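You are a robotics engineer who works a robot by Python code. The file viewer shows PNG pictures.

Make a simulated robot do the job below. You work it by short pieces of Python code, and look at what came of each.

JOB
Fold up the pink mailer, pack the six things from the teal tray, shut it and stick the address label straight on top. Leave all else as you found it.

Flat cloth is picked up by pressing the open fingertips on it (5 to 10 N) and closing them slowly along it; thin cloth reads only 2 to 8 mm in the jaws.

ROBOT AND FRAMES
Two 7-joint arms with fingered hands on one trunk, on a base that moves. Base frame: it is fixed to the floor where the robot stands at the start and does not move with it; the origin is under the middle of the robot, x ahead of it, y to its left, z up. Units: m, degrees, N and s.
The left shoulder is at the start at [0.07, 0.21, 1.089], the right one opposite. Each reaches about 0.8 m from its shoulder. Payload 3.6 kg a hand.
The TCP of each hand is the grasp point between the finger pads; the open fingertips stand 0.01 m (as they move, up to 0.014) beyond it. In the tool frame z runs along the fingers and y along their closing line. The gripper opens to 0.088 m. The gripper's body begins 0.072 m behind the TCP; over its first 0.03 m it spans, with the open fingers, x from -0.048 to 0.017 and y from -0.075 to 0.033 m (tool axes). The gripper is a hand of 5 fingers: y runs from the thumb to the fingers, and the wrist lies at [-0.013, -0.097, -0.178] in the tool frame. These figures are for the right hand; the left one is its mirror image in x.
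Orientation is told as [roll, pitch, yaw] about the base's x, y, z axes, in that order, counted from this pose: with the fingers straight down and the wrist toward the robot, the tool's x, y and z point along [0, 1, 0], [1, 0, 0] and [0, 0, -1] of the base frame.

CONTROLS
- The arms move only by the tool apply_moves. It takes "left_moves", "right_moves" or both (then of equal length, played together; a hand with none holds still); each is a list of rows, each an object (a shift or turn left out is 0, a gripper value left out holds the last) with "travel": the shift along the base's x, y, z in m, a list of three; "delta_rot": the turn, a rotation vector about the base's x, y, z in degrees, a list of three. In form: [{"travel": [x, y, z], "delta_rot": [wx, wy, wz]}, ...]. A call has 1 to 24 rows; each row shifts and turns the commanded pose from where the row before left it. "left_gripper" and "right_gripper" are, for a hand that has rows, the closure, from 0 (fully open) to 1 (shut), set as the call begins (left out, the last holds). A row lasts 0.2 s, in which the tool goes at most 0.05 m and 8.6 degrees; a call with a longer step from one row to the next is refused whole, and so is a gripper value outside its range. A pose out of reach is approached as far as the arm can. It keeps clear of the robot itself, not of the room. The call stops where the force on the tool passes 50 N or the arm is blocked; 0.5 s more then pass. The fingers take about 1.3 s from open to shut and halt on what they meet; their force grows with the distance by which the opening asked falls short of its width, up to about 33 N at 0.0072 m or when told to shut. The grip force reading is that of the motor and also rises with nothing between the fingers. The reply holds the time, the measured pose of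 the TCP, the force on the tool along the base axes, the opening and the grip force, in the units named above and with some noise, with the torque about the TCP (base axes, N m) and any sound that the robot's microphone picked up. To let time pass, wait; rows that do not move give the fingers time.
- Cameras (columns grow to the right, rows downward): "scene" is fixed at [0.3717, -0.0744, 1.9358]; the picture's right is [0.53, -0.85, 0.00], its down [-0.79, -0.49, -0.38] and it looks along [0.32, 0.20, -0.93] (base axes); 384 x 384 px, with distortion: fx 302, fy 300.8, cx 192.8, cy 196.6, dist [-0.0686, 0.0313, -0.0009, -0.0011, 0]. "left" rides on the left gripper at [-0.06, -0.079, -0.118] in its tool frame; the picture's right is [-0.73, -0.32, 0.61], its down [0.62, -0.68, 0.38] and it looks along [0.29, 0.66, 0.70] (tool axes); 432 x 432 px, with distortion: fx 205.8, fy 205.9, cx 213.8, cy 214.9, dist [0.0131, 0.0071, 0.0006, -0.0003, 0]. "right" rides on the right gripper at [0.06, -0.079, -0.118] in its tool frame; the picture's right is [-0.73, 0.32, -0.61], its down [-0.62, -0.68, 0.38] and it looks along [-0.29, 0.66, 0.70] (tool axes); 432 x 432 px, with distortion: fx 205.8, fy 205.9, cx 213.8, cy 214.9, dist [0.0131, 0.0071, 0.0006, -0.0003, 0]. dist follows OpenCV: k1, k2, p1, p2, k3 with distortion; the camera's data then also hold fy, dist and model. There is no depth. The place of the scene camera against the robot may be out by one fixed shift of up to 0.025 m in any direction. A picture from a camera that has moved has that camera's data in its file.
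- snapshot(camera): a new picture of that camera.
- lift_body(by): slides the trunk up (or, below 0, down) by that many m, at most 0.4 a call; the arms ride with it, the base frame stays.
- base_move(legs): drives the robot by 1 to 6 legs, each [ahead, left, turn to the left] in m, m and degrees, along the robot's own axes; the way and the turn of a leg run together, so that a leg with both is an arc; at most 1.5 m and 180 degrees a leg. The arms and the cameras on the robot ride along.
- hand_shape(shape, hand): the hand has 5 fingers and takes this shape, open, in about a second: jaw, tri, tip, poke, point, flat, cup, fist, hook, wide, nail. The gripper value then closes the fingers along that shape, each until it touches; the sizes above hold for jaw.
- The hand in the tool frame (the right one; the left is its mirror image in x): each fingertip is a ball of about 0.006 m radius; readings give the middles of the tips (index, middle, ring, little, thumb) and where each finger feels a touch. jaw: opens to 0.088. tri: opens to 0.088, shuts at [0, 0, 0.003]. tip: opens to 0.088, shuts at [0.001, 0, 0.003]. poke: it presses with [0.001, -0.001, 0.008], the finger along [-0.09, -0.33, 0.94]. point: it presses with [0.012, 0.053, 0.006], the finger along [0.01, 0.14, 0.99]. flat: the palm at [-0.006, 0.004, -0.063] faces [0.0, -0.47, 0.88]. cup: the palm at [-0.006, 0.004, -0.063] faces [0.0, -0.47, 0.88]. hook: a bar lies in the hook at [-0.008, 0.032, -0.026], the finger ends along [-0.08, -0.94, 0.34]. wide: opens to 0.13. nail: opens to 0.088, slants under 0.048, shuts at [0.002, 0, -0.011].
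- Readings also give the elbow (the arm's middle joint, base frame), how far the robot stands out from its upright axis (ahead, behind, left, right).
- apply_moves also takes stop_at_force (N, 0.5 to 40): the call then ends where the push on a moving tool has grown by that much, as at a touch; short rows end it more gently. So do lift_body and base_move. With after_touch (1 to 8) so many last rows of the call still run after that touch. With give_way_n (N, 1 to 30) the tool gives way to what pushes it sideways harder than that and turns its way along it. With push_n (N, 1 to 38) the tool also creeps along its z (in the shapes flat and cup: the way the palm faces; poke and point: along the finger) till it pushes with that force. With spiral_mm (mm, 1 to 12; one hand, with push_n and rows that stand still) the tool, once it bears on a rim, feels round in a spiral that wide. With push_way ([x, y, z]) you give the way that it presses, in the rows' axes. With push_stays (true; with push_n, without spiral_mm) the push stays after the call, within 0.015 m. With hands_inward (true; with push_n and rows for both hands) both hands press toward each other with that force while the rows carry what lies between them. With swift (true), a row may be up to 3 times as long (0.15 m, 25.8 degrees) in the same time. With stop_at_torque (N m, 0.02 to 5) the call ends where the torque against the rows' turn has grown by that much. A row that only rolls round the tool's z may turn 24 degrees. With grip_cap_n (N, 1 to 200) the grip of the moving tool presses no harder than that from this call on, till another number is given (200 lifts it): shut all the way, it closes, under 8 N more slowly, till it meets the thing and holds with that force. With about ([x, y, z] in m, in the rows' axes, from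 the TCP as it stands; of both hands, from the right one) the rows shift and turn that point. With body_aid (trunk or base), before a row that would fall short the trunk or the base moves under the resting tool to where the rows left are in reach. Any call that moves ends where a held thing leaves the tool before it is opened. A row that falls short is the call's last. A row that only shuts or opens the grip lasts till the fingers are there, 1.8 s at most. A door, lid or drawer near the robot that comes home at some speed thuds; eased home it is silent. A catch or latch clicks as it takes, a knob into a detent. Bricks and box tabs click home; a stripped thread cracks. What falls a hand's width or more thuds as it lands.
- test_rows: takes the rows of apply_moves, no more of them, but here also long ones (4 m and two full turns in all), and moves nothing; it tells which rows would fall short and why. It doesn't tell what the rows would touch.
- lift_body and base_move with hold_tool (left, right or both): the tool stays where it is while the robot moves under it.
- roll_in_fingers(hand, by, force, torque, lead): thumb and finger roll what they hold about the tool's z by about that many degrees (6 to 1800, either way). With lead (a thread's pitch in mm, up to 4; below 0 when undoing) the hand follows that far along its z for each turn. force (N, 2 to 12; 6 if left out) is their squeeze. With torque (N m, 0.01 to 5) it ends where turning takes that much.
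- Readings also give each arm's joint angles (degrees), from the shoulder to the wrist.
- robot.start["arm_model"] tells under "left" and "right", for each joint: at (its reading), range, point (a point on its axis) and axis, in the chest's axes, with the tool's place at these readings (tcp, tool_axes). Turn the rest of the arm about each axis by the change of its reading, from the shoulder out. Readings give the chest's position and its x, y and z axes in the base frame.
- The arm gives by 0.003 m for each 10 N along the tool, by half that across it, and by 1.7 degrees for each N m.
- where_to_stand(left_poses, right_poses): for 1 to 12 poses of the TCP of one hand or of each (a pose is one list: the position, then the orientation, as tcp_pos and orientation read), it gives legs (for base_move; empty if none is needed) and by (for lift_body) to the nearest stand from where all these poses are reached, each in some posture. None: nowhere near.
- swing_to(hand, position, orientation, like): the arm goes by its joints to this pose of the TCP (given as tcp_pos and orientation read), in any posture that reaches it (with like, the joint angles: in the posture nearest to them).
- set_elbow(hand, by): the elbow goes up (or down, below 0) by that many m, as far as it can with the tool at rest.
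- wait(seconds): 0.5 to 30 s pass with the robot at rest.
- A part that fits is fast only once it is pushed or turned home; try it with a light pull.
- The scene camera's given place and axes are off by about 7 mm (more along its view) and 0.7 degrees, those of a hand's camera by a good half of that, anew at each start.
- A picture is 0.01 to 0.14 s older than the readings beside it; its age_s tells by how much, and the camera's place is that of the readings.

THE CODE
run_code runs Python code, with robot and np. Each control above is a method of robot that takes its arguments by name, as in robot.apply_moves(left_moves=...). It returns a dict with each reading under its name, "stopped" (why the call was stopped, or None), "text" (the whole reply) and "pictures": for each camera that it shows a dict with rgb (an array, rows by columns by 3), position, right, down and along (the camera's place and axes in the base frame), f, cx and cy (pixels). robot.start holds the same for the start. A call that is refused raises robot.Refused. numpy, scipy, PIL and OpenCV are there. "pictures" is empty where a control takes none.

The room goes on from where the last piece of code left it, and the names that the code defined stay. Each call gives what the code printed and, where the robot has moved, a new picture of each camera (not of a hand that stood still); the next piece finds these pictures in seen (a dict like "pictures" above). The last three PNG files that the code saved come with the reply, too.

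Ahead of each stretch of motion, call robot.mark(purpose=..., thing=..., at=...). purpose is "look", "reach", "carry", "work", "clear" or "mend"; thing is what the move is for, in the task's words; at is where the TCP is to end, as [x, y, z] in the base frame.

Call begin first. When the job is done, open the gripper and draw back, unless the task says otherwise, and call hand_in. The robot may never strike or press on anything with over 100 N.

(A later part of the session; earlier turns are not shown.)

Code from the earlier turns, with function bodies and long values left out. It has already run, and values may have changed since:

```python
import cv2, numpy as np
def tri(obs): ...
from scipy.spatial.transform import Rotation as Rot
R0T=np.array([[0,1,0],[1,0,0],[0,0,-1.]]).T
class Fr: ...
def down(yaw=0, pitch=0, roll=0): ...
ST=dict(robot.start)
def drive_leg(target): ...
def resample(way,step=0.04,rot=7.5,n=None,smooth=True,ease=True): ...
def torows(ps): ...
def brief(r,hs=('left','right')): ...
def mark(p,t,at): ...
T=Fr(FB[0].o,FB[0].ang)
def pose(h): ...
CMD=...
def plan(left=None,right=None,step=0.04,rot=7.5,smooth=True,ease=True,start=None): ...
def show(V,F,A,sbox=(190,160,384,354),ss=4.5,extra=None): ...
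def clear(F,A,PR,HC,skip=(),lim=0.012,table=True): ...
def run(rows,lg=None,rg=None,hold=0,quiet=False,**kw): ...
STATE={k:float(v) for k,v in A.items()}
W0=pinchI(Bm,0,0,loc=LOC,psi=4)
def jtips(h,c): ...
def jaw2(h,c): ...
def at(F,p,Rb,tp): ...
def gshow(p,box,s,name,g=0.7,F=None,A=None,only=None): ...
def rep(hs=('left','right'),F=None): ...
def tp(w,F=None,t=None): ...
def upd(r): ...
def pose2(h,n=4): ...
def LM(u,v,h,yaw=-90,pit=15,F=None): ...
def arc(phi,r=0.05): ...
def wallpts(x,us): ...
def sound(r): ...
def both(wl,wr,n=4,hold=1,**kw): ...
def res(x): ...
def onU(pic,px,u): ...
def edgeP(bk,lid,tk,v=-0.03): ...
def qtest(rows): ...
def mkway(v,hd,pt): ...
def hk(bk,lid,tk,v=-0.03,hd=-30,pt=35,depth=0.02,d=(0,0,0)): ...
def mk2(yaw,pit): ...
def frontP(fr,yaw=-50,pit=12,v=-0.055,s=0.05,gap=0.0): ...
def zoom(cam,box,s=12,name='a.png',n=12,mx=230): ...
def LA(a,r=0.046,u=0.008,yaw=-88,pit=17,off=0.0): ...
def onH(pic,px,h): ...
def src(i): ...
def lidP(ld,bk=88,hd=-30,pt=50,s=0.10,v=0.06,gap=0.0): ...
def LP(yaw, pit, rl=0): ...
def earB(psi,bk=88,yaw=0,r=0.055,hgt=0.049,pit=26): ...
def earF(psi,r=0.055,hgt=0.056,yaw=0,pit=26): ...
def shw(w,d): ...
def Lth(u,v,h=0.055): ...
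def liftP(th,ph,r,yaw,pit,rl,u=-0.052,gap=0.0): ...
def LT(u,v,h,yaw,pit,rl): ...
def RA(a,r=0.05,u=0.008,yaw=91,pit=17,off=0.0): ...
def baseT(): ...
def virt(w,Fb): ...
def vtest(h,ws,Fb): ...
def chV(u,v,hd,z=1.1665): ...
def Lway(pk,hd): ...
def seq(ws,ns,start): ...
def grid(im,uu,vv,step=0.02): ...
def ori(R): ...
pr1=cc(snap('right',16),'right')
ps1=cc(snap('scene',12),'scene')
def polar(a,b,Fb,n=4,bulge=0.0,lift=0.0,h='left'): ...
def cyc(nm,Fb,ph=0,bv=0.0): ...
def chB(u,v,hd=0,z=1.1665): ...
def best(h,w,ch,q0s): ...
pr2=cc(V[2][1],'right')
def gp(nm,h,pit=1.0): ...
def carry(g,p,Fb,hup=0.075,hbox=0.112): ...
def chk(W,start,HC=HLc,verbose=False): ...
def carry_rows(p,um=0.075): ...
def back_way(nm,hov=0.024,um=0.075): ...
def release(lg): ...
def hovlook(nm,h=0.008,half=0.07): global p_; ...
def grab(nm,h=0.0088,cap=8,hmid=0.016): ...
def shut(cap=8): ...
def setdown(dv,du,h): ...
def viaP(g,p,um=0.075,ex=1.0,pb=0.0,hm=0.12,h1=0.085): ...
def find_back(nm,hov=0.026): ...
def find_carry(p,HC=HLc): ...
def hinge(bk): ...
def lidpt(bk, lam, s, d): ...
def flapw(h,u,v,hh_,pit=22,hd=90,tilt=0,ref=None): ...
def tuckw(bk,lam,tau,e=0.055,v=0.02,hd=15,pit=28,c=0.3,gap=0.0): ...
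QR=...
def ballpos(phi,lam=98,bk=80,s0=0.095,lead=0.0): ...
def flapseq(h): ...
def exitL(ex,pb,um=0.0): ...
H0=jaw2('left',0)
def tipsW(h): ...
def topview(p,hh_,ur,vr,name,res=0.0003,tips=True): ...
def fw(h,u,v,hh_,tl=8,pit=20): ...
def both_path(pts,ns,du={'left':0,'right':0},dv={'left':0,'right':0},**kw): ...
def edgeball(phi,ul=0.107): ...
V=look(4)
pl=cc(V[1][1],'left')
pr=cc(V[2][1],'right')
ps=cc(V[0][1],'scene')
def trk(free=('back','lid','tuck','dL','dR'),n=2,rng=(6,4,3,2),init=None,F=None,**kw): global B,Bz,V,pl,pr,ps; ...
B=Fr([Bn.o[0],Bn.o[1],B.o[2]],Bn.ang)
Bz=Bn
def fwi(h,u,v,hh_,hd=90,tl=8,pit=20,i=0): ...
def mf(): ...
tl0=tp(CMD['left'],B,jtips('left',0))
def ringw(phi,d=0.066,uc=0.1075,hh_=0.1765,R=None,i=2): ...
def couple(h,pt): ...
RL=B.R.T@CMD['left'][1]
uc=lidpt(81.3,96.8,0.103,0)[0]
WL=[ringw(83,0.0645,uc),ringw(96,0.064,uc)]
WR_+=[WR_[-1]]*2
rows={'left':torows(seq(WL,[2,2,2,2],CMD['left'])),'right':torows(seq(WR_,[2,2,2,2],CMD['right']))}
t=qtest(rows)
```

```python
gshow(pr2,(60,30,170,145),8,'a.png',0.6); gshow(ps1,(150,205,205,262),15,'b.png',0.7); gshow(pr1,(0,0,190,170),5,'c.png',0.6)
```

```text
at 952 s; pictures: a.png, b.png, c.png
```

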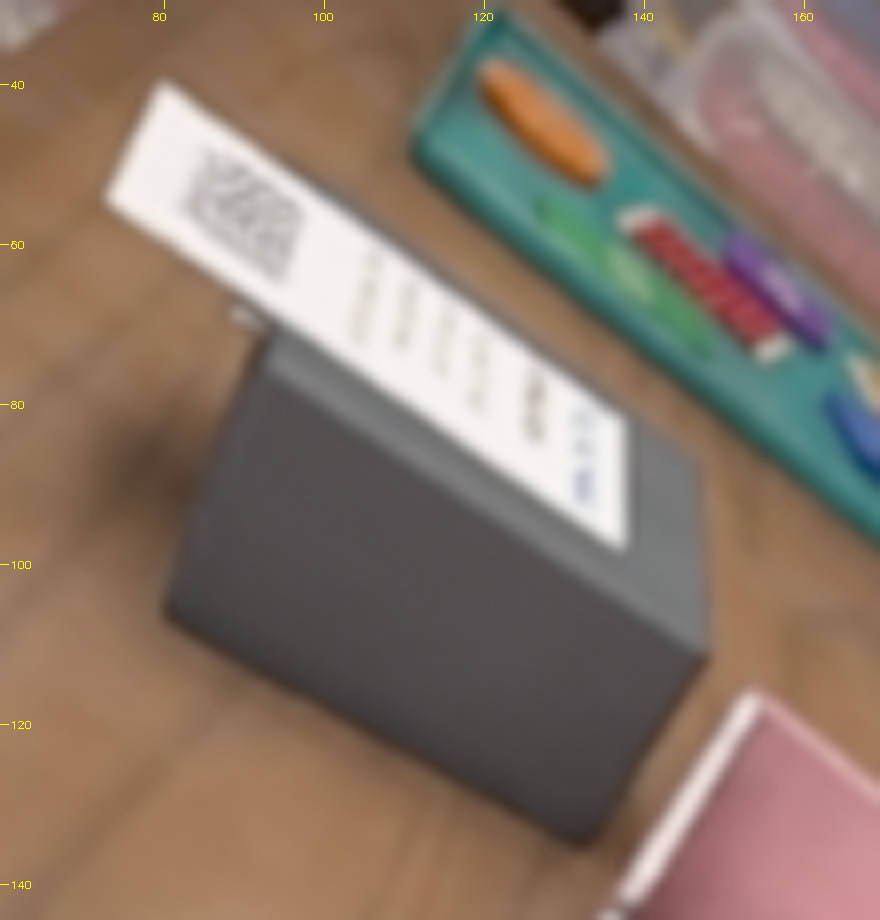

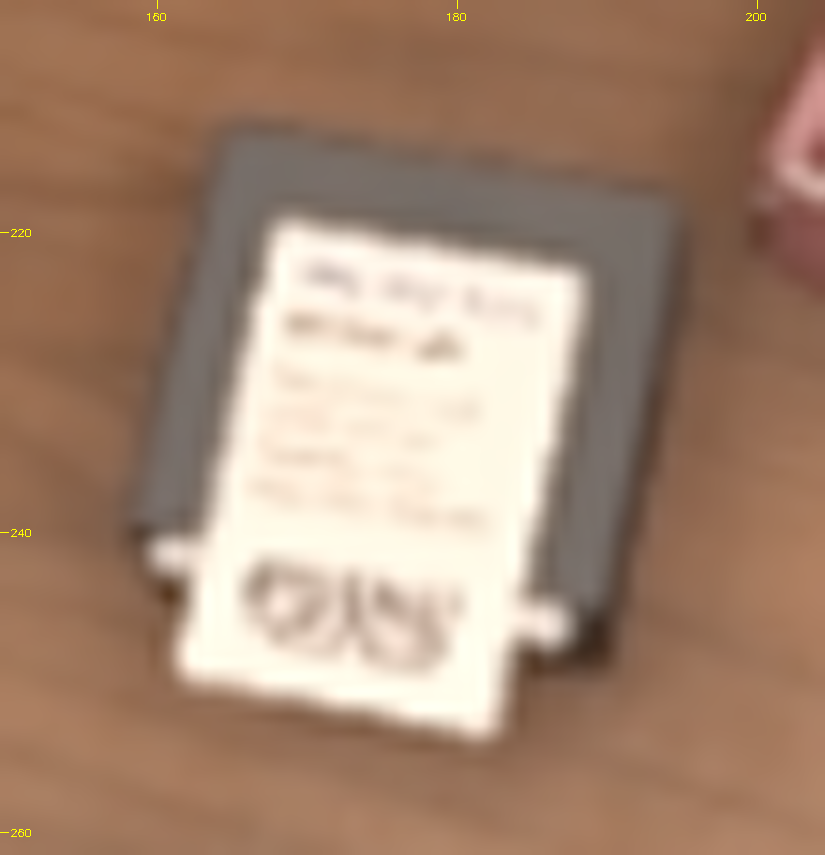

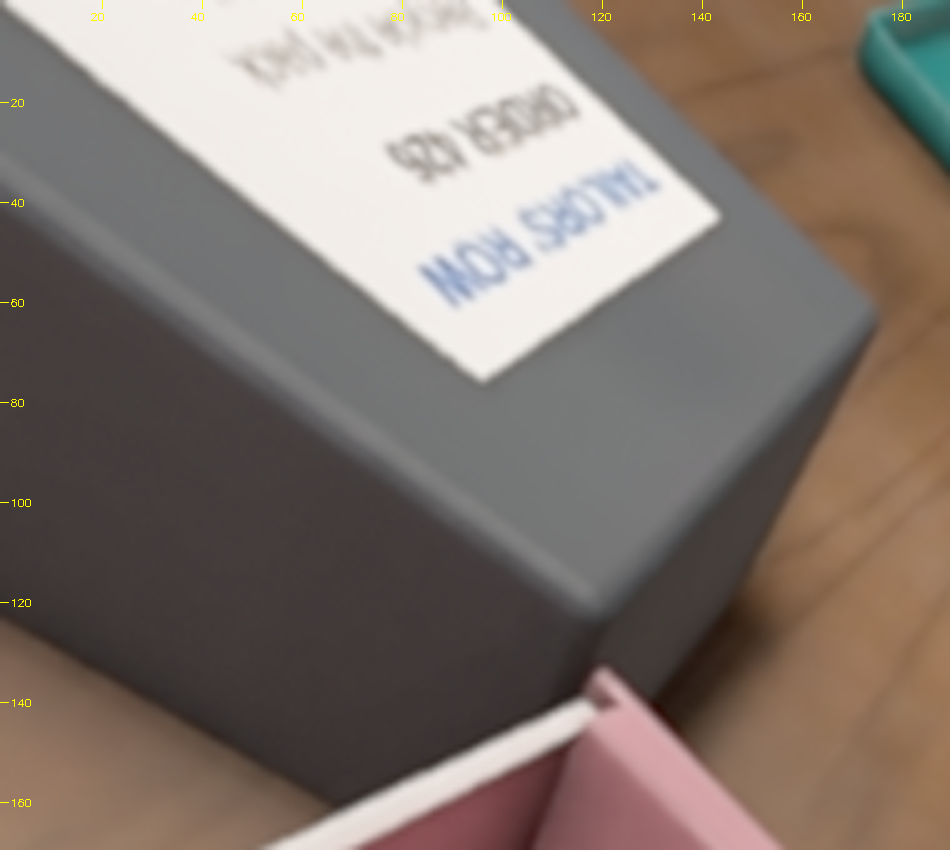

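```python
def zp(box,s,xy): return np.array([box[0]+xy[0]/s-0.5,box[1]+xy[1]/s-0.5])
A_=lambda xy:(pr2,zp((60,30),8,xy)); S_=lambda xy:(ps1,zp((150,205),15,xy)); C_=lambda xy:(pr1,zp((0,0),5,xy))
P_={'disp back right':[A_((709,655)),S_((685,203)),C_((597,618))],'disp back left':[A_((699,462)),S_((222,122)),C_((880,316))],'disp front right':[A_((258,352)),S_((607,620))],
'lab far right':[A_((628,552)),S_((588,268)),C_((483,384))],'lab far left':[A_((628,420)),S_((272,215)),C_((722,216))],'lab near right':[A_((102,200)),S_((495,743)),],'lab near left':[A_((163,80)),S_((172,678))]}
DP={}
for k,o in P_.items():
    X,e=tri(o); DP[k]=T.inv(X); print(k,DP[k].round(4),e,'B',B.inv(X).round(3))
def dispclear(w,HC):
    X=T.inv(w[0]+HC[0]@w[1].T); o=DP['disp back right']; e2=(DP['disp back left']-o); e2[2]=0; L2=np.linalg.norm(e2); e2/=L2; e1=np.array([-e2[1],e2[0],0])
    a=(X-o)@e1; b=(X-o)@e2; d=np.linalg.norm(np.c_[np.clip(-a,0,None)+np.clip(a-0.145,0,None),np.clip(-b,0,None)+np.clip(b-L2,0,None),np.clip(X[:,2]-0.076,0,None)],axis=1)-HC[1]; i=d.argmin(); return round(d[i]*1000),str(HC[2][i])
for h in('left','right'): CMD[h]=pose2(h,3)
HG=hinge(81); LAM0=97.4
cL=tp(CMD['left'],B,jtips('left',0))[2]; cR=tp(CMD['right'],B,jtips('right',0))[0]; print(cL,cR)
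def lower(h,lam,bk,dv=0.0,dr=0.0):
    c=cL if h=='left' else cR; rel=np.array([c[0],c[2]])-HG; r_=np.linalg.norm(rel)+dr; a=np.arctan2(rel[1],-rel[0])+np.radians(lam-LAM0)
    n=hinge(bk)+r_*np.array([-np.cos(a),np.sin(a)]); return (W0[h][0]+B.R@[n[0]-c[0],dv,n[1]-c[2]],W0[h][1])
W0=dict(CMD); H0R=jaw2('right',0)
for lam,bk,dv in [(80,81,0.002),(62,83,0.005),(45,85,0.008),(36,86,0.01)]:
    w=lower('left',lam,bk,dv); print(lam,tp(w,B,jtips('left',0))[[0,2,4]].round(3).tolist(),dispclear(w,H0))
```

```text
disp back right [-0.048   0.3695  0.0697] [0.5, 0.1, 1.4] B [-0.058  0.179  0.07 ]
disp back left [-0.0595  0.487   0.0702] [0.2, 0.1, 0.9] B [-0.079  0.295  0.07 ]
disp front right [-0.1561  0.3576  0.0712] [0.6, 0.2] B [-0.165  0.159  0.071]
lab far right [-0.0741  0.3864  0.0736] [0.4, 0.5, 2.2] B [-0.085  0.194  0.074]
lab far left [-0.0825  0.4655  0.0737] [0.3, 0.5, 2.0] B [-0.1    0.272  0.074]
lab near right [-0.1912  0.3749  0.071 ] [0.1, 0.1] B [-0.201  0.173  0.071]
lab near left [-0.1983  0.4534  0.0728] [0.0, 0.0] B [-0.214  0.251  0.073]
[0.0601 0.1115 0.1683] [ 0.0733 -0.1242  0.1581]
80 [[0.006, 0.117, 0.148], [0.033, 0.113, 0.154], [0.027, 0.208, 0.116]] (90, 't0')
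62 [[-0.019, 0.12, 0.126], [0.009, 0.116, 0.132], [0.002, 0.211, 0.094]] (60, 't0')
45 [[-0.035, 0.123, 0.1], [-0.008, 0.119, 0.106], [-0.014, 0.214, 0.068]] (39, 't')
36 [[-0.04, 0.125, 0.085], [-0.013, 0.121, 0.091], [-0.019, 0.216, 0.053]] (31, 'tm')
at 952 s; pictures: none, as the robot has not moved
```

```python
def lid_rows(steps,ns):
    rows={'left':torows(seq([lower('left',l,b,dl,-0.001) for l,b,dl,dr in steps],ns,CMD['left'])),'right':torows(seq([lower('right',l,b,dr,-0.001) for l,b,dl,dr in steps],ns,CMD['right']))}
    t=qtest(rows); assert 'every row' in t,t; return rows
mark('work','lid of the pink mailer',lower('left',36,86,0.01)[0])
r=run(lid_rows([(92,81,0,0.002),(80,81.5,0,0.0035),(68,82,0,0.004)],[2,3,3]),hold=3,quiet=True); print(sound(r))
mf(); trk(lid=30,back=82,n=2); rep(); show(V,Bz,STATE,(190,130,340,280),5.5)
```

```text
[]
left mean F [ 0.33  0.96 -0.07]
right mean F [ 0.26 -1.07  0.23]
track [-0.005   0.1872] -4.8 {'back': 79.2, 'lid': 35.2, 'tuck': -6.1, 'dL': 99.2, 'dR': 88.6} med 0.42 [172, 74, 80]
left F [-0.5  0.3  0.1] tips [[-0.0124, 0.1134, 0.134], [0.0009, 0.1119, 0.1356], [0.0145, 0.11, 0.1403], [0.0074, 0.2058, 0.102]]
    touch [None, None, None, [0.0288, 0.1128, 0.1542], None]
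right F [ 0.9 -1.1  0.9] tips [[0.0338, -0.1222, 0.1366], [0.048, -0.1218, 0.138], [0.0603, -0.1238, 0.1442], [0.036, -0.2155, 0.1046]]
    touch [None, [0.0469, -0.1153, 0.153], None, None, None]
at 954 s; pictures: scene, right, left, a.png, b.png, c.png
```

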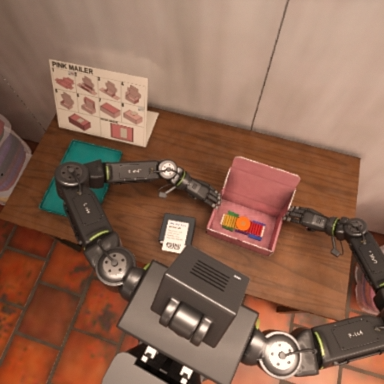

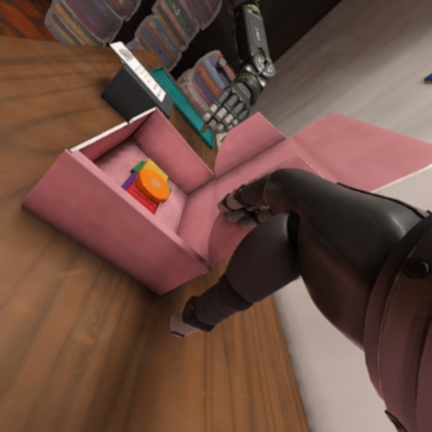

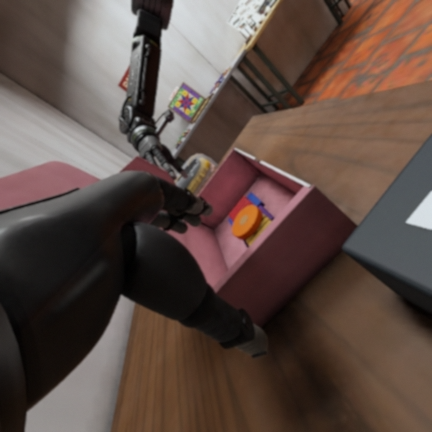

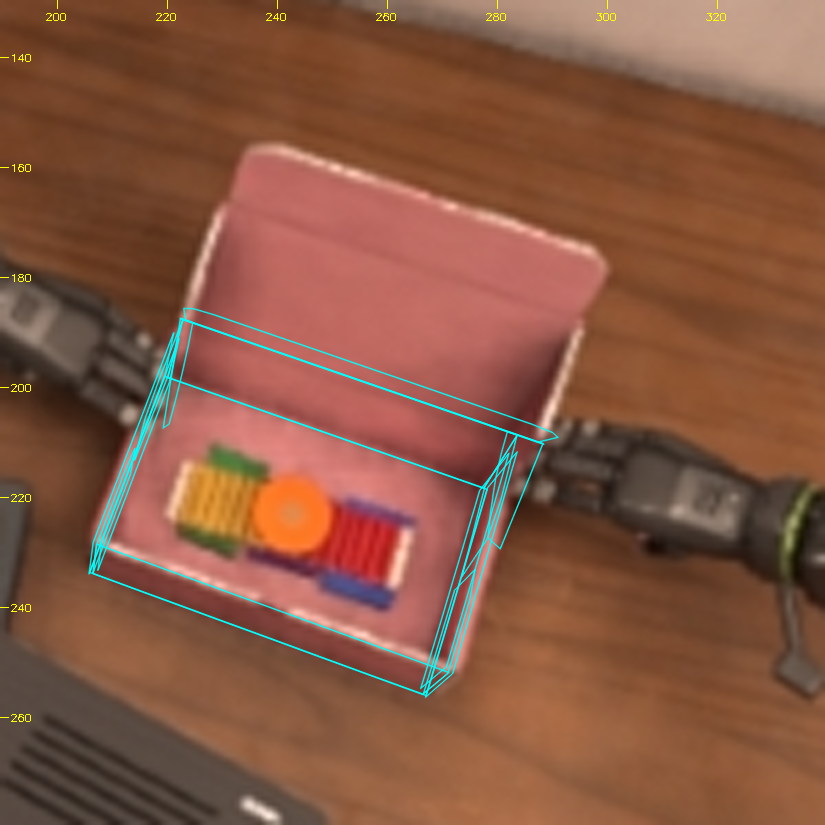

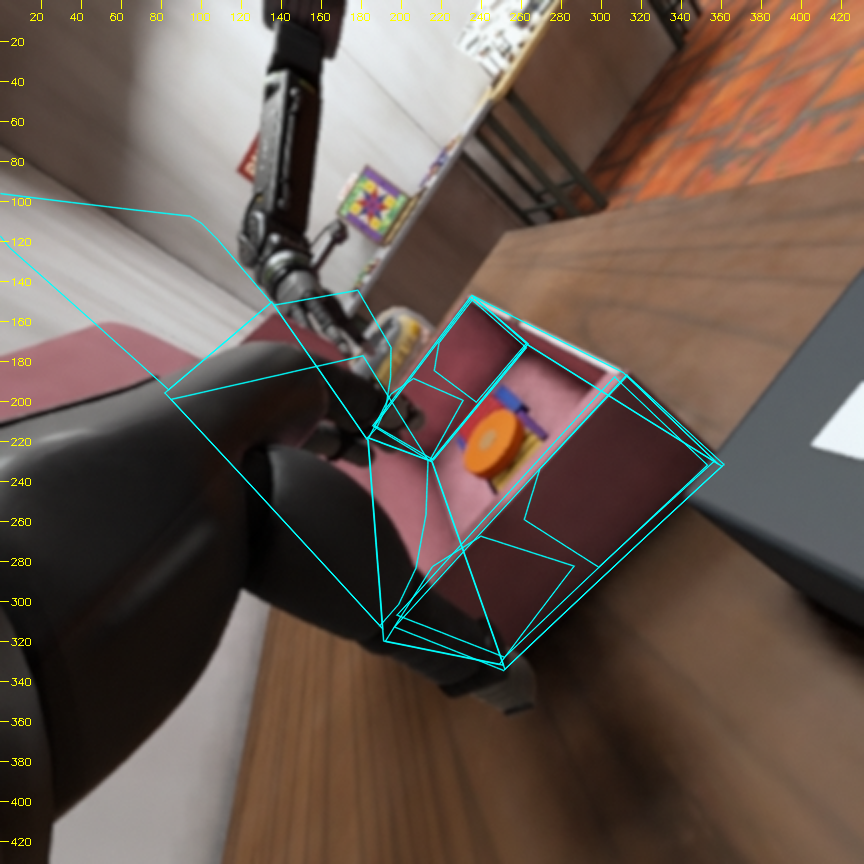

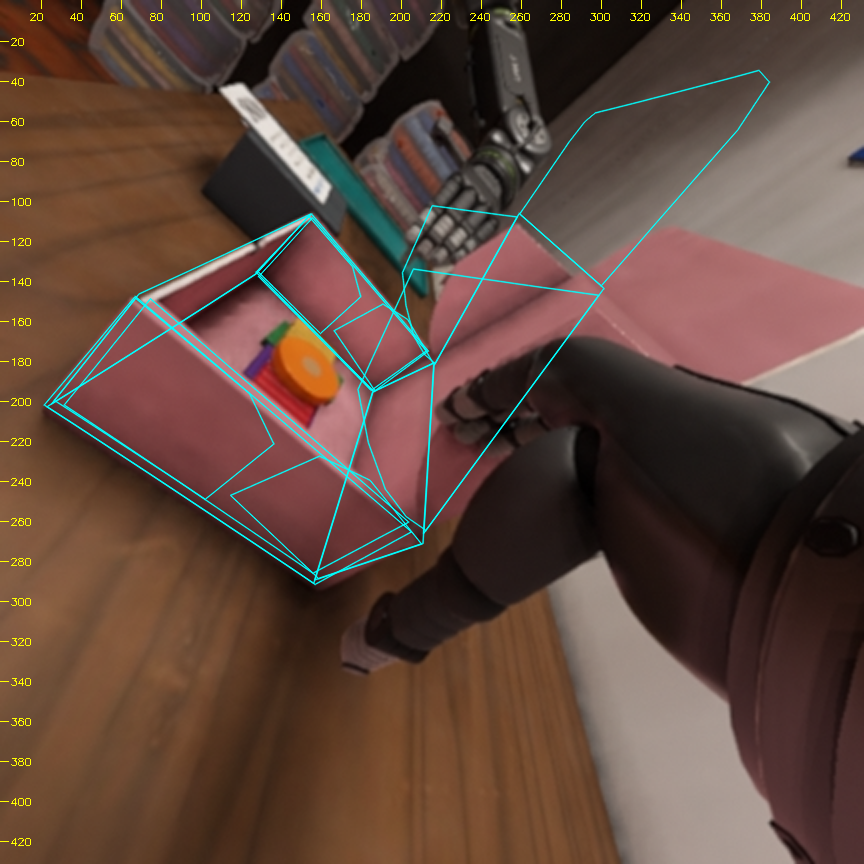

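```python
trk(lid=9,back=81,dL=93,dR=90,tuck=-3,n=2); show(V,Bz,STATE,(190,130,340,280),5.5)
F0=baseT(); print('base in B',B.inv(F0.o).round(3),round(F0.ang-B.ang,1))
fl=np.array([-0.009,0.080,-0.024])
for su,sv in [(B.inv(F0.o)[0],B.inv(F0.o)[1]),(-0.48,0.0),(-0.50,0.0),(-0.49,-0.04)]:
    ch_=chB(su,sv,0 if sv in(0.0,-0.04) else F0.ang-B.ang); print(round(su,3),round(sv,3))
    print('  L pin',best('left',flapw('left',0.058,0.1245,0.084,14,90,0),ch_,QR),best('left',flapw('left',0.058,0.18,0.097,30,90,0),ch_,QR))
    print('  over',best('right',flapw('right',0.095,0.065,0.125,20,45,0),ch_,QR))
    print('  pat',[best('right',at(B,p_,down(30,28),fl),ch_,QR) for p_ in ([0.122,-0.02,0.312],[0.035,-0.02,0.235])])
    print('  jaw',[best('right',tuckw(83,l,t,hd=35,pit=pt,v=0.0,c=0.15),ch_,QR) for l,t,pt in ((97,40,35),(60,70,30),(35,108,18))])
```

```text
track [-0.0047  0.187 ] -4.9 {'back': 80.6, 'lid': 7.8, 'tuck': -9.4, 'dL': 89.4, 'dR': 89.7} med 0.41 [169, 93, 194]
base in B [-0.441  0.069  0.   ] -5.7
-0.441 0.069
  L pin ([69, 57, -91, 95, -53, 44, 108], 0.446) ([63, 62, -90, 86, -23, 53, 76], 0.478)
  over ([59, 58, -78, 112, 63, -26, 8], 0.382)
  pat [([101, 52, -107, 126, 29, -38, 74], 0.321), ([67, 60, -90, 141, 8, -50, 71], 0.253)]
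  jaw [([84, 41, -80, 115, 37, -41, 54], 0.372), ([84, 48, -95, 141, 17, -54, 76], 0.257), ([83, 42, -109, 134, 14, -54, 80], 0.287)]
-0.48 0.0
  L pin ([76, 48, -98, 75, -39, 55, 91], 0.51) ([70, 49, -97, 59, -17, 71, 70], 0.549)
  over ([51, 50, -67, 109, 52, -34, 16], 0.394)
  pat [([88, 46, -91, 121, 30, -49, 69], 0.347), ([71, 50, -92, 136, 8, -59, 77], 0.279)]
  jaw [([85, 34, -81, 107, 33, -44, 59], 0.403), ([89, 39, -98, 133, 16, -60, 83], 0.294), ([78, 34, -102, 126, 17, -60, 79], 0.324)]
-0.5 0.0
  L pin ([77, 44, -99, 68, -36, 58, 89], 0.529) ([71, 44, -98, 50, -15, 74, 69], 0.566)
  over ([53, 48, -68, 104, 56, -33, 12], 0.413)
  pat [([82, 44, -84, 116, 32, -49, 61], 0.366), ([72, 49, -92, 132, 9, -56, 76], 0.297)]
  jaw [([83, 33, -78, 102, 35, -42, 54], 0.422), ([87, 38, -97, 129, 17, -56, 81], 0.312), ([78, 34, -100, 122, 19, -57, 76], 0.341)]
-0.49 -0.04
  L pin ([77, 48, -100, 68, -34, 61, 85], 0.529) ([71, 46, -100, 47, -14, 80, 66], 0.572)
  over ([53, 43, -68, 106, 46, -37, 21], 0.405)
  pat [([90, 38, -93, 116, 29, -51, 72], 0.367), ([74, 41, -95, 131, 8, -63, 80], 0.3)]
  jaw [([85, 27, -82, 101, 31, -45, 60], 0.426), ([97, 28, -107, 126, 16, -59, 93], 0.321), ([87, 24, -110, 120, 18, -59, 89], 0.351)]
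at 954 s; pictures: a.png, b.png, c.png
```

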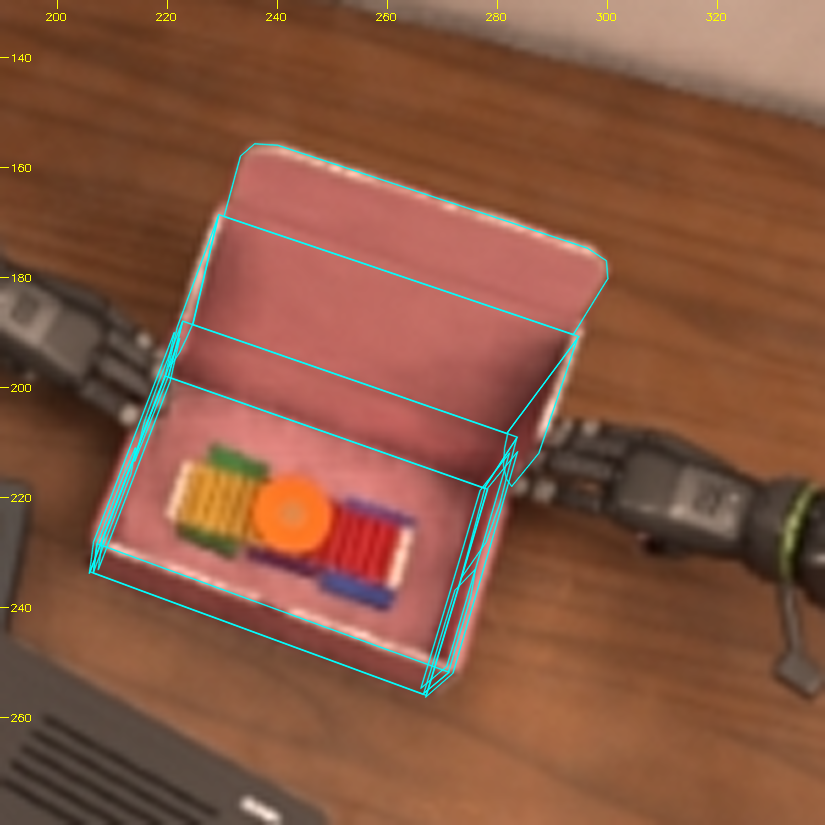

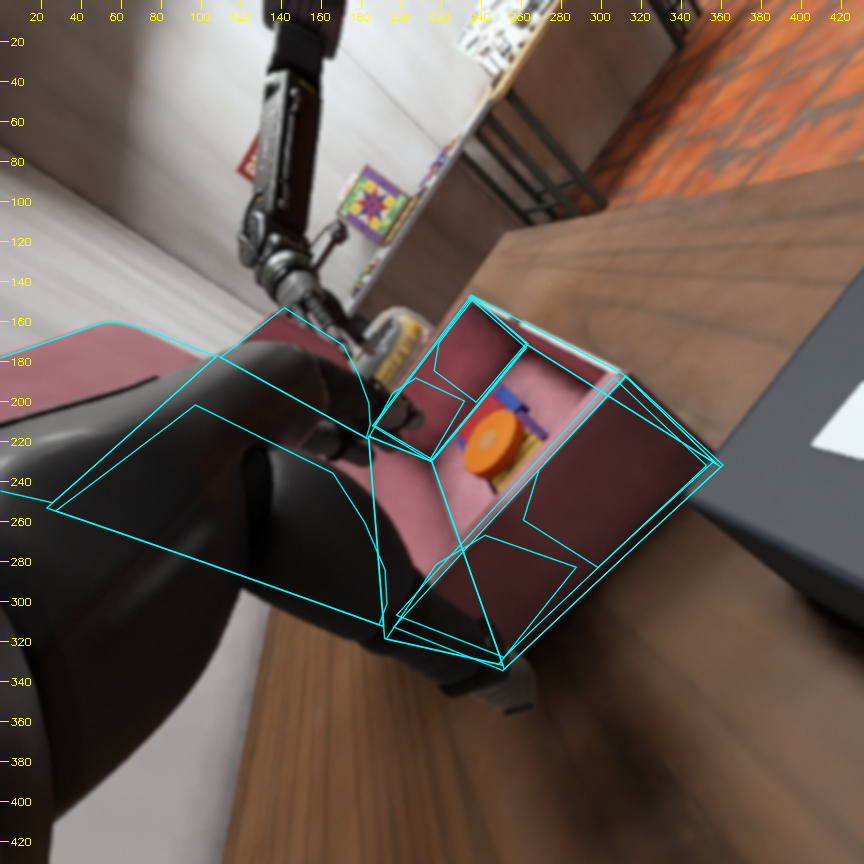

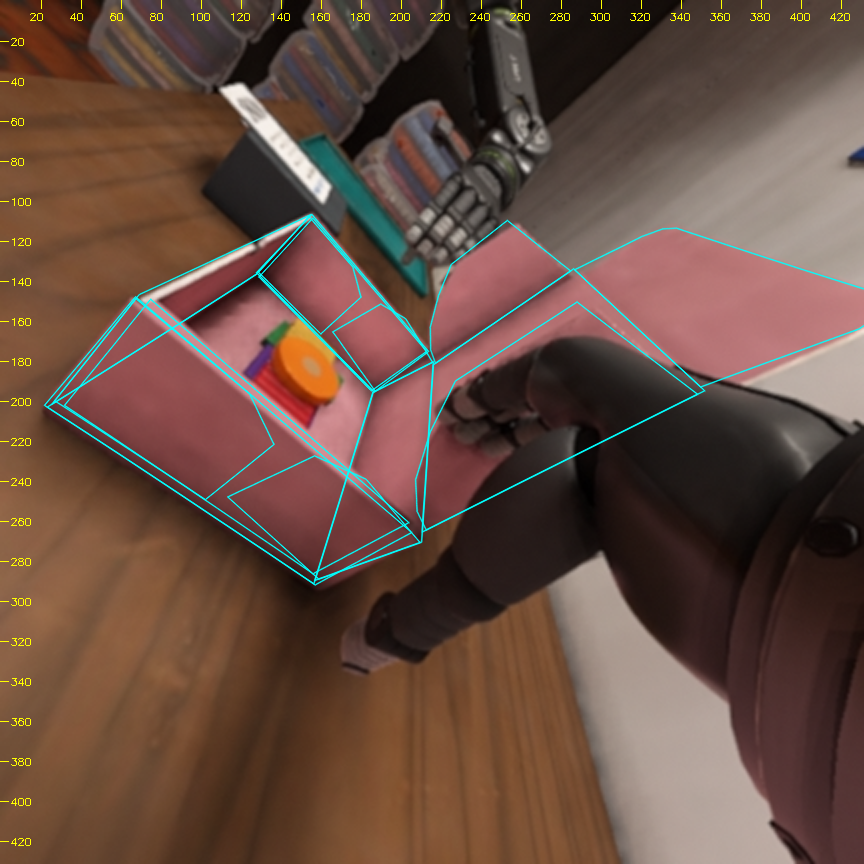

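```python
Fd=Fr(B.p([-0.485,0.025,0]),B.ang-1); leg=drive_leg(Fd); print(leg)
for h in('left','right'): CMD[h]=pose2(h,2)
before=dict(CMD)
mark('mend','lid of the pink mailer',CMD['right'][0])
r=upd(robot.base_move(legs=[leg],hold_tool='both')); brief(r); print(sound(r))
for h in('left','right'): CMD[h]=pose2(h,3); print(h,(B.R.T@(CMD[h][0]-before[h][0])*1000).round(1))
trk(n=2); rep(); print(B.inv(baseT().o),baseT().ang-B.ang)
```

```text
[-0.04149512302892376, -0.04670943847882225, 4.713728162120823]
t 956.1 stopped: None
  left [0.7369, 0.1054, 0.9022] [8.4, -19.7, -87.7] F [0.2, 0.0, 0.0] M [-0.02, -0.03, -0.03] open 0.0881 grip 0.0 q [78.9, 56.4, -98.5, 95.2, -37.0, 47.2, 87.3]
  right [0.8367, -0.209, 0.9076] [-8.2, -20.4, 99.7] F [-0.2, -0.9, 0.1] M [0.05, -0.01, -0.03] open 0.0824 grip 0.0 q [89.2, 56.6, -112.4, 87.0, -22.0, 45.6, 78.5]
  | right_touch: [-, [-0.0071, 0.0623, -0.009], -, -, -]
[]
left [ 1.1 -0.7 -0.8]
right [-1.4 -0.7 -0.5]
track [-0.0071  0.1953] -4.2 {'back': 79.7, 'lid': 5.8, 'tuck': -8.4, 'dL': 87.3, 'dR': 85.6} med 0.44 [196, 78, 160]
left F [ 0.2 -0.   0. ] tips [[-0.0072, 0.1049, 0.1333], [0.0061, 0.1033, 0.1349], [0.0198, 0.1013, 0.1395], [0.013, 0.1971, 0.1012]]
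    touch [None, None, None, None, None]
right F [-0.4 -0.8  0.1] tips [[0.034, -0.1312, 0.1364], [0.0487, -0.1298, 0.1382], [0.0604, -0.1333, 0.1439], [0.0349, -0.2244, 0.1037]]
    touch [None, [0.0448, -0.1236, 0.1535], None, None, None]
[-0.4836  0.0272  0.    ] -1.5750338735788798
at 966 s; pictures: scene
```

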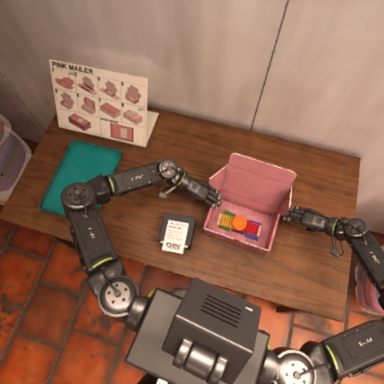

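```python
gshow(ps,(190,140,320,265),7,'a.png',0.9); gshow(pl,None,2,'b.png',0.6); gshow(pr,None,2,'c.png',0.8)
```

```text
at 966 s; pictures: a.png, b.png, c.png
```

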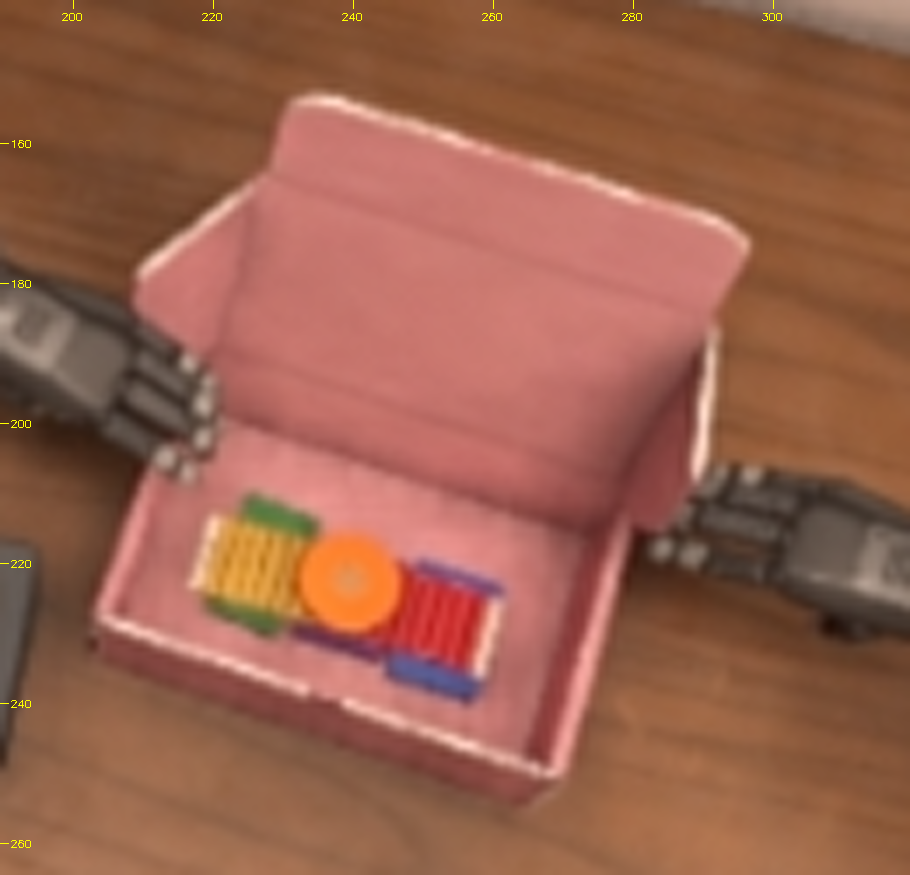

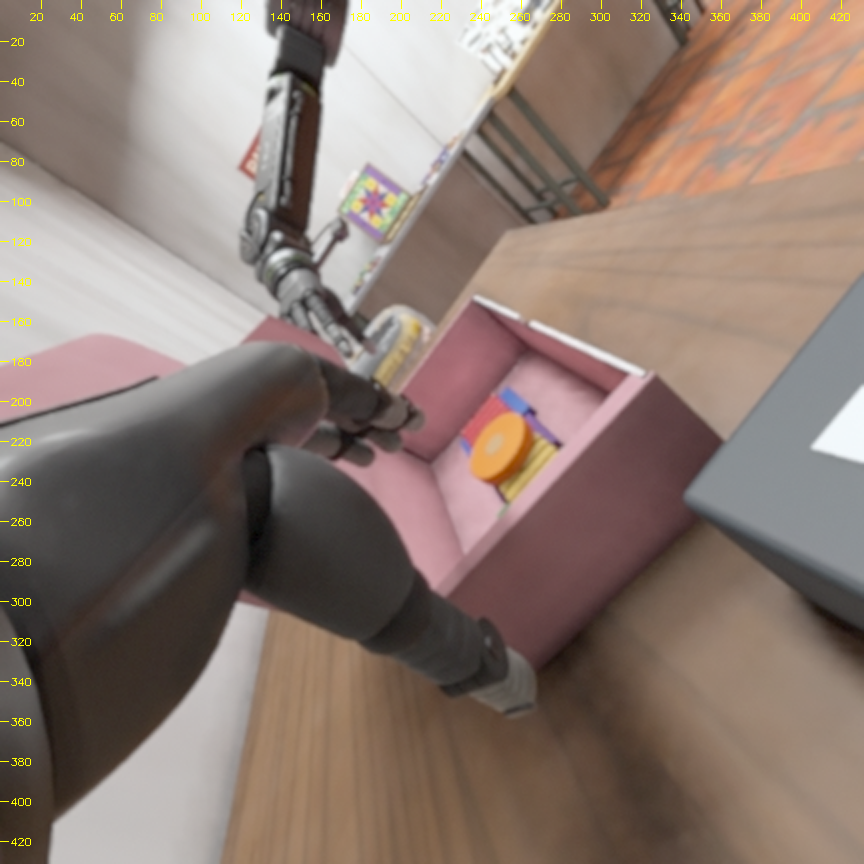

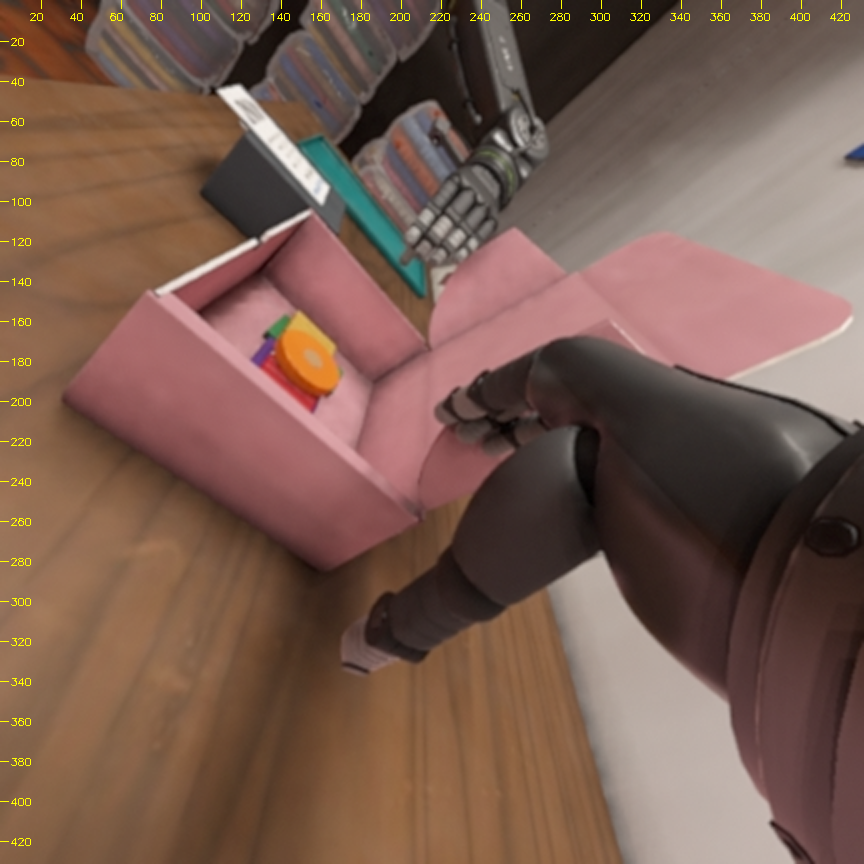

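```python
trk(dL=43,lid=3,tuck=-3,dR=82,n=3); show(V,Bz,STATE,(190,130,340,280),5.5)
for h in('left','right'): CMD[h]=pose2(h,2)
def fwL(u,v,hh_,pit,hd=90,tl=0): return flapw('left',u,v,hh_,pit,hd,tl,jtips('left',0)[1])
WL=[fwL(0.012,0.150,0.125,24,93,6),fwL(0.035,0.178,0.108,29,91,3),fwL(0.058,0.175,0.097,30),fwL(0.058,0.145,0.094,28),fwL(0.058,0.1245,0.091,26)]
for w in resample([CMD['left']]+WL[:3],0.012,5): print(tp(w,B,jtips('left',0))[1].round(3),clear(Bz,STATE,w,H0,lim=0.015,skip=('eFL','eBL')),dispclear(w,H0))
print(qtest(plan(left=WL+[fwL(0.058,0.1245,0.081,26),fwL(0.058,0.1245,0.081,14)],step=0.02)))
topview(ps,0.077,(-0.1,0.12),(-0.16,0.16),'b.png',0.0003,tips=False);
```

```text
track [-0.0066  0.2011] -3.7 {'back': 80.3, 'lid': 2.6, 'tuck': -1.9, 'dL': 52.1, 'dR': 74.2} med 0.37 [222, 109, 179]
[0.007 0.097 0.134] {'dL': (9, 'palm')} (67, 't0')
[0.006 0.103 0.134] {'dL': (12, 'palm')} (66, 't0')
[0.006 0.115 0.133] {'dL': (12, 'f3p')} (66, 't0')
[0.007 0.127 0.131] {'dL': (11, 'f3m')} (66, 't0')
[0.009 0.138 0.128] {'dL': (7, 'f3m')} (67, 't0')
[0.012 0.15  0.125] {'dL': (6, 'f3')} (65, 'f0')
[0.016 0.16  0.121] {'dL': (10, 'f3')} (65, 'f0')
[0.023 0.169 0.117] {} (67, 'f0')
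[0.031 0.177 0.111] {} (72, 'f0')
[0.041 0.178 0.104] {} (79, 'f0')
[0.052 0.176 0.099] {} (88, 'f0')
[0.058 0.175 0.097] {} (93, 'f0')
every row is in reach
at 977 s; pictures: scene, a.png, c.png, b.png
```

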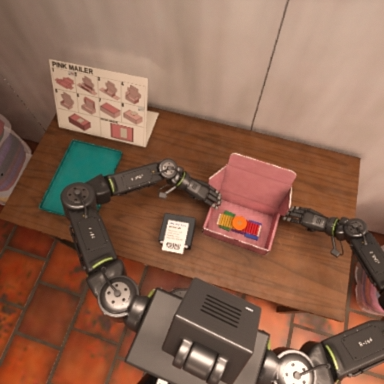

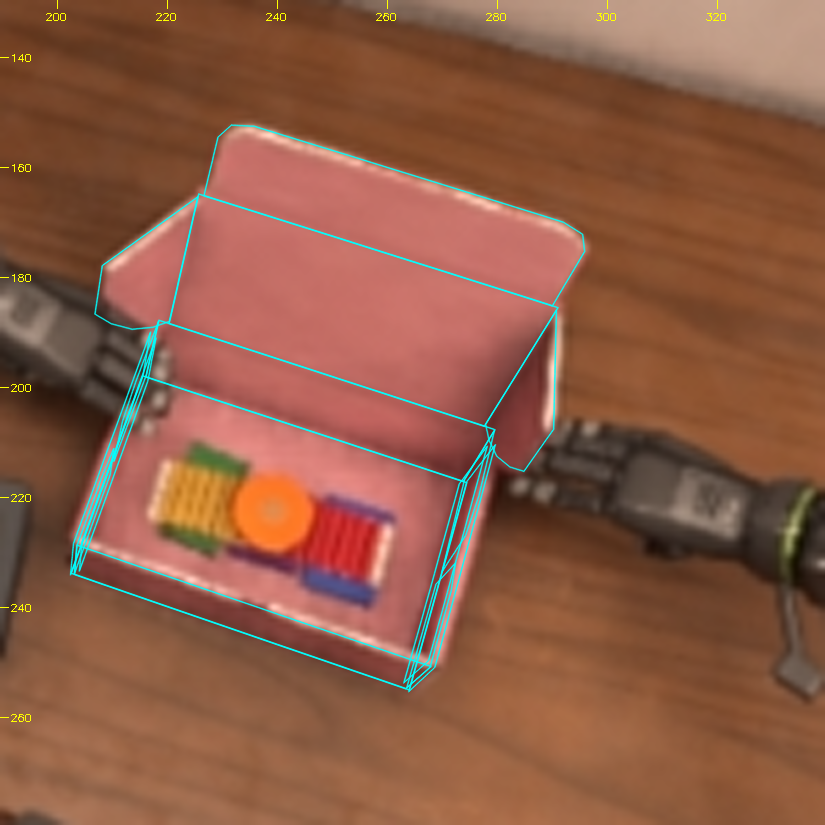

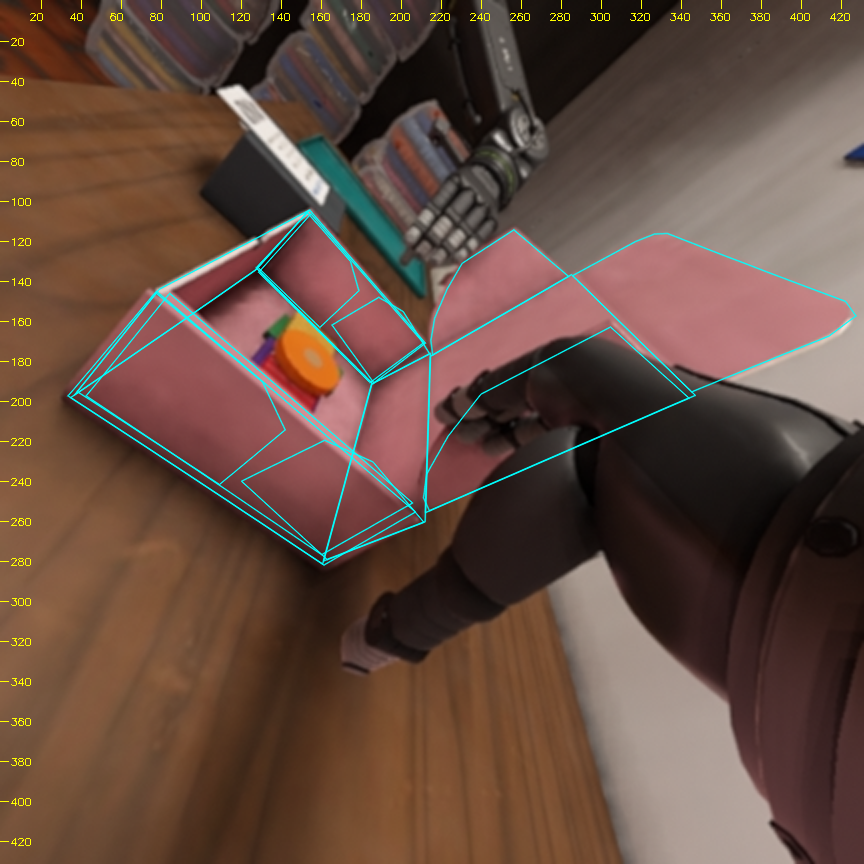

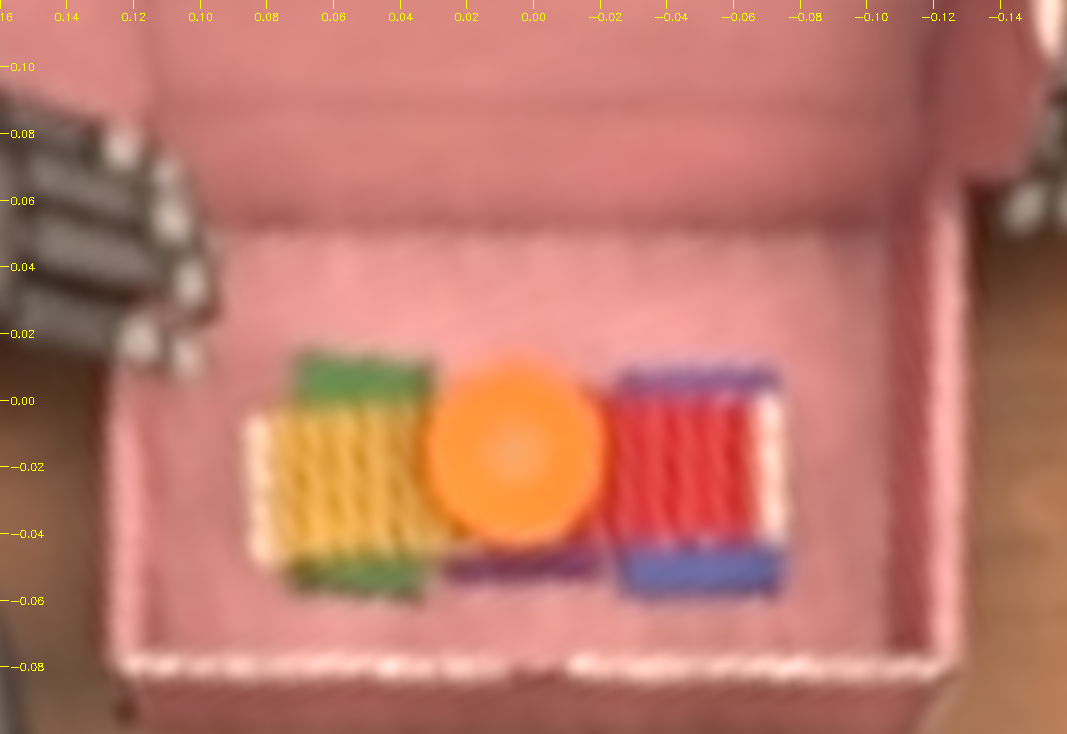

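```python
WL=[fwL(0.006,0.150,0.122,24,93,6),fwL(0.03,0.172,0.105,29,91,3),fwL(0.058,0.168,0.096,30),fwL(0.058,0.145,0.093,29),fwL(0.058,0.1245,0.090,27)]
rows=plan(left=WL,step=0.016); assert 'every row' in qtest(rows)
mark('mend','left flap and left wall of the pink mailer',fwL(0.058,0.1245,0.083,14)[0])
r=run(rows,hold=2,quiet=True); print(sound(r)); mf()
trk(dL=82,dR=76,n=1); rep()
topview(ps,0.077,(-0.1,0.12),(-0.16,0.16),'a.png',0.0003,tips=False); gshow(pl,(130,130,330,330),4.5,'b.png',0.55); gshow(pr,(140,90,280,220),7,'c.png',0.7)
```

```text
[]
left mean F [-0.    0.86 -0.89]
right mean F [ 0.25 -0.96  0.08]
track [-0.0042  0.2022] -5.5 {'back': 79.7, 'lid': 2.8, 'tuck': -3.4, 'dL': 80.4, 'dR': 79.9} med 0.37 [231, 108, 167]
left F [-0.5  1.  -0.6] tips [[0.037, 0.1245, 0.0909], [0.0503, 0.1244, 0.0889], [0.0656, 0.1245, 0.0927], [0.0389, 0.2138, 0.0467]]
    touch [None, [0.0529, 0.1244, 0.1115], None, None, None]
right F [-0.7 -1.1  0.3] tips [[0.0347, -0.1375, 0.1365], [0.0489, -0.1376, 0.1371], [0.0612, -0.1389, 0.1439], [0.0377, -0.2306, 0.1038]]
    touch [None, [0.0444, -0.1301, 0.1521], None, None, None]
at 986 s; pictures: scene, left, a.png, b.png, c.png
```

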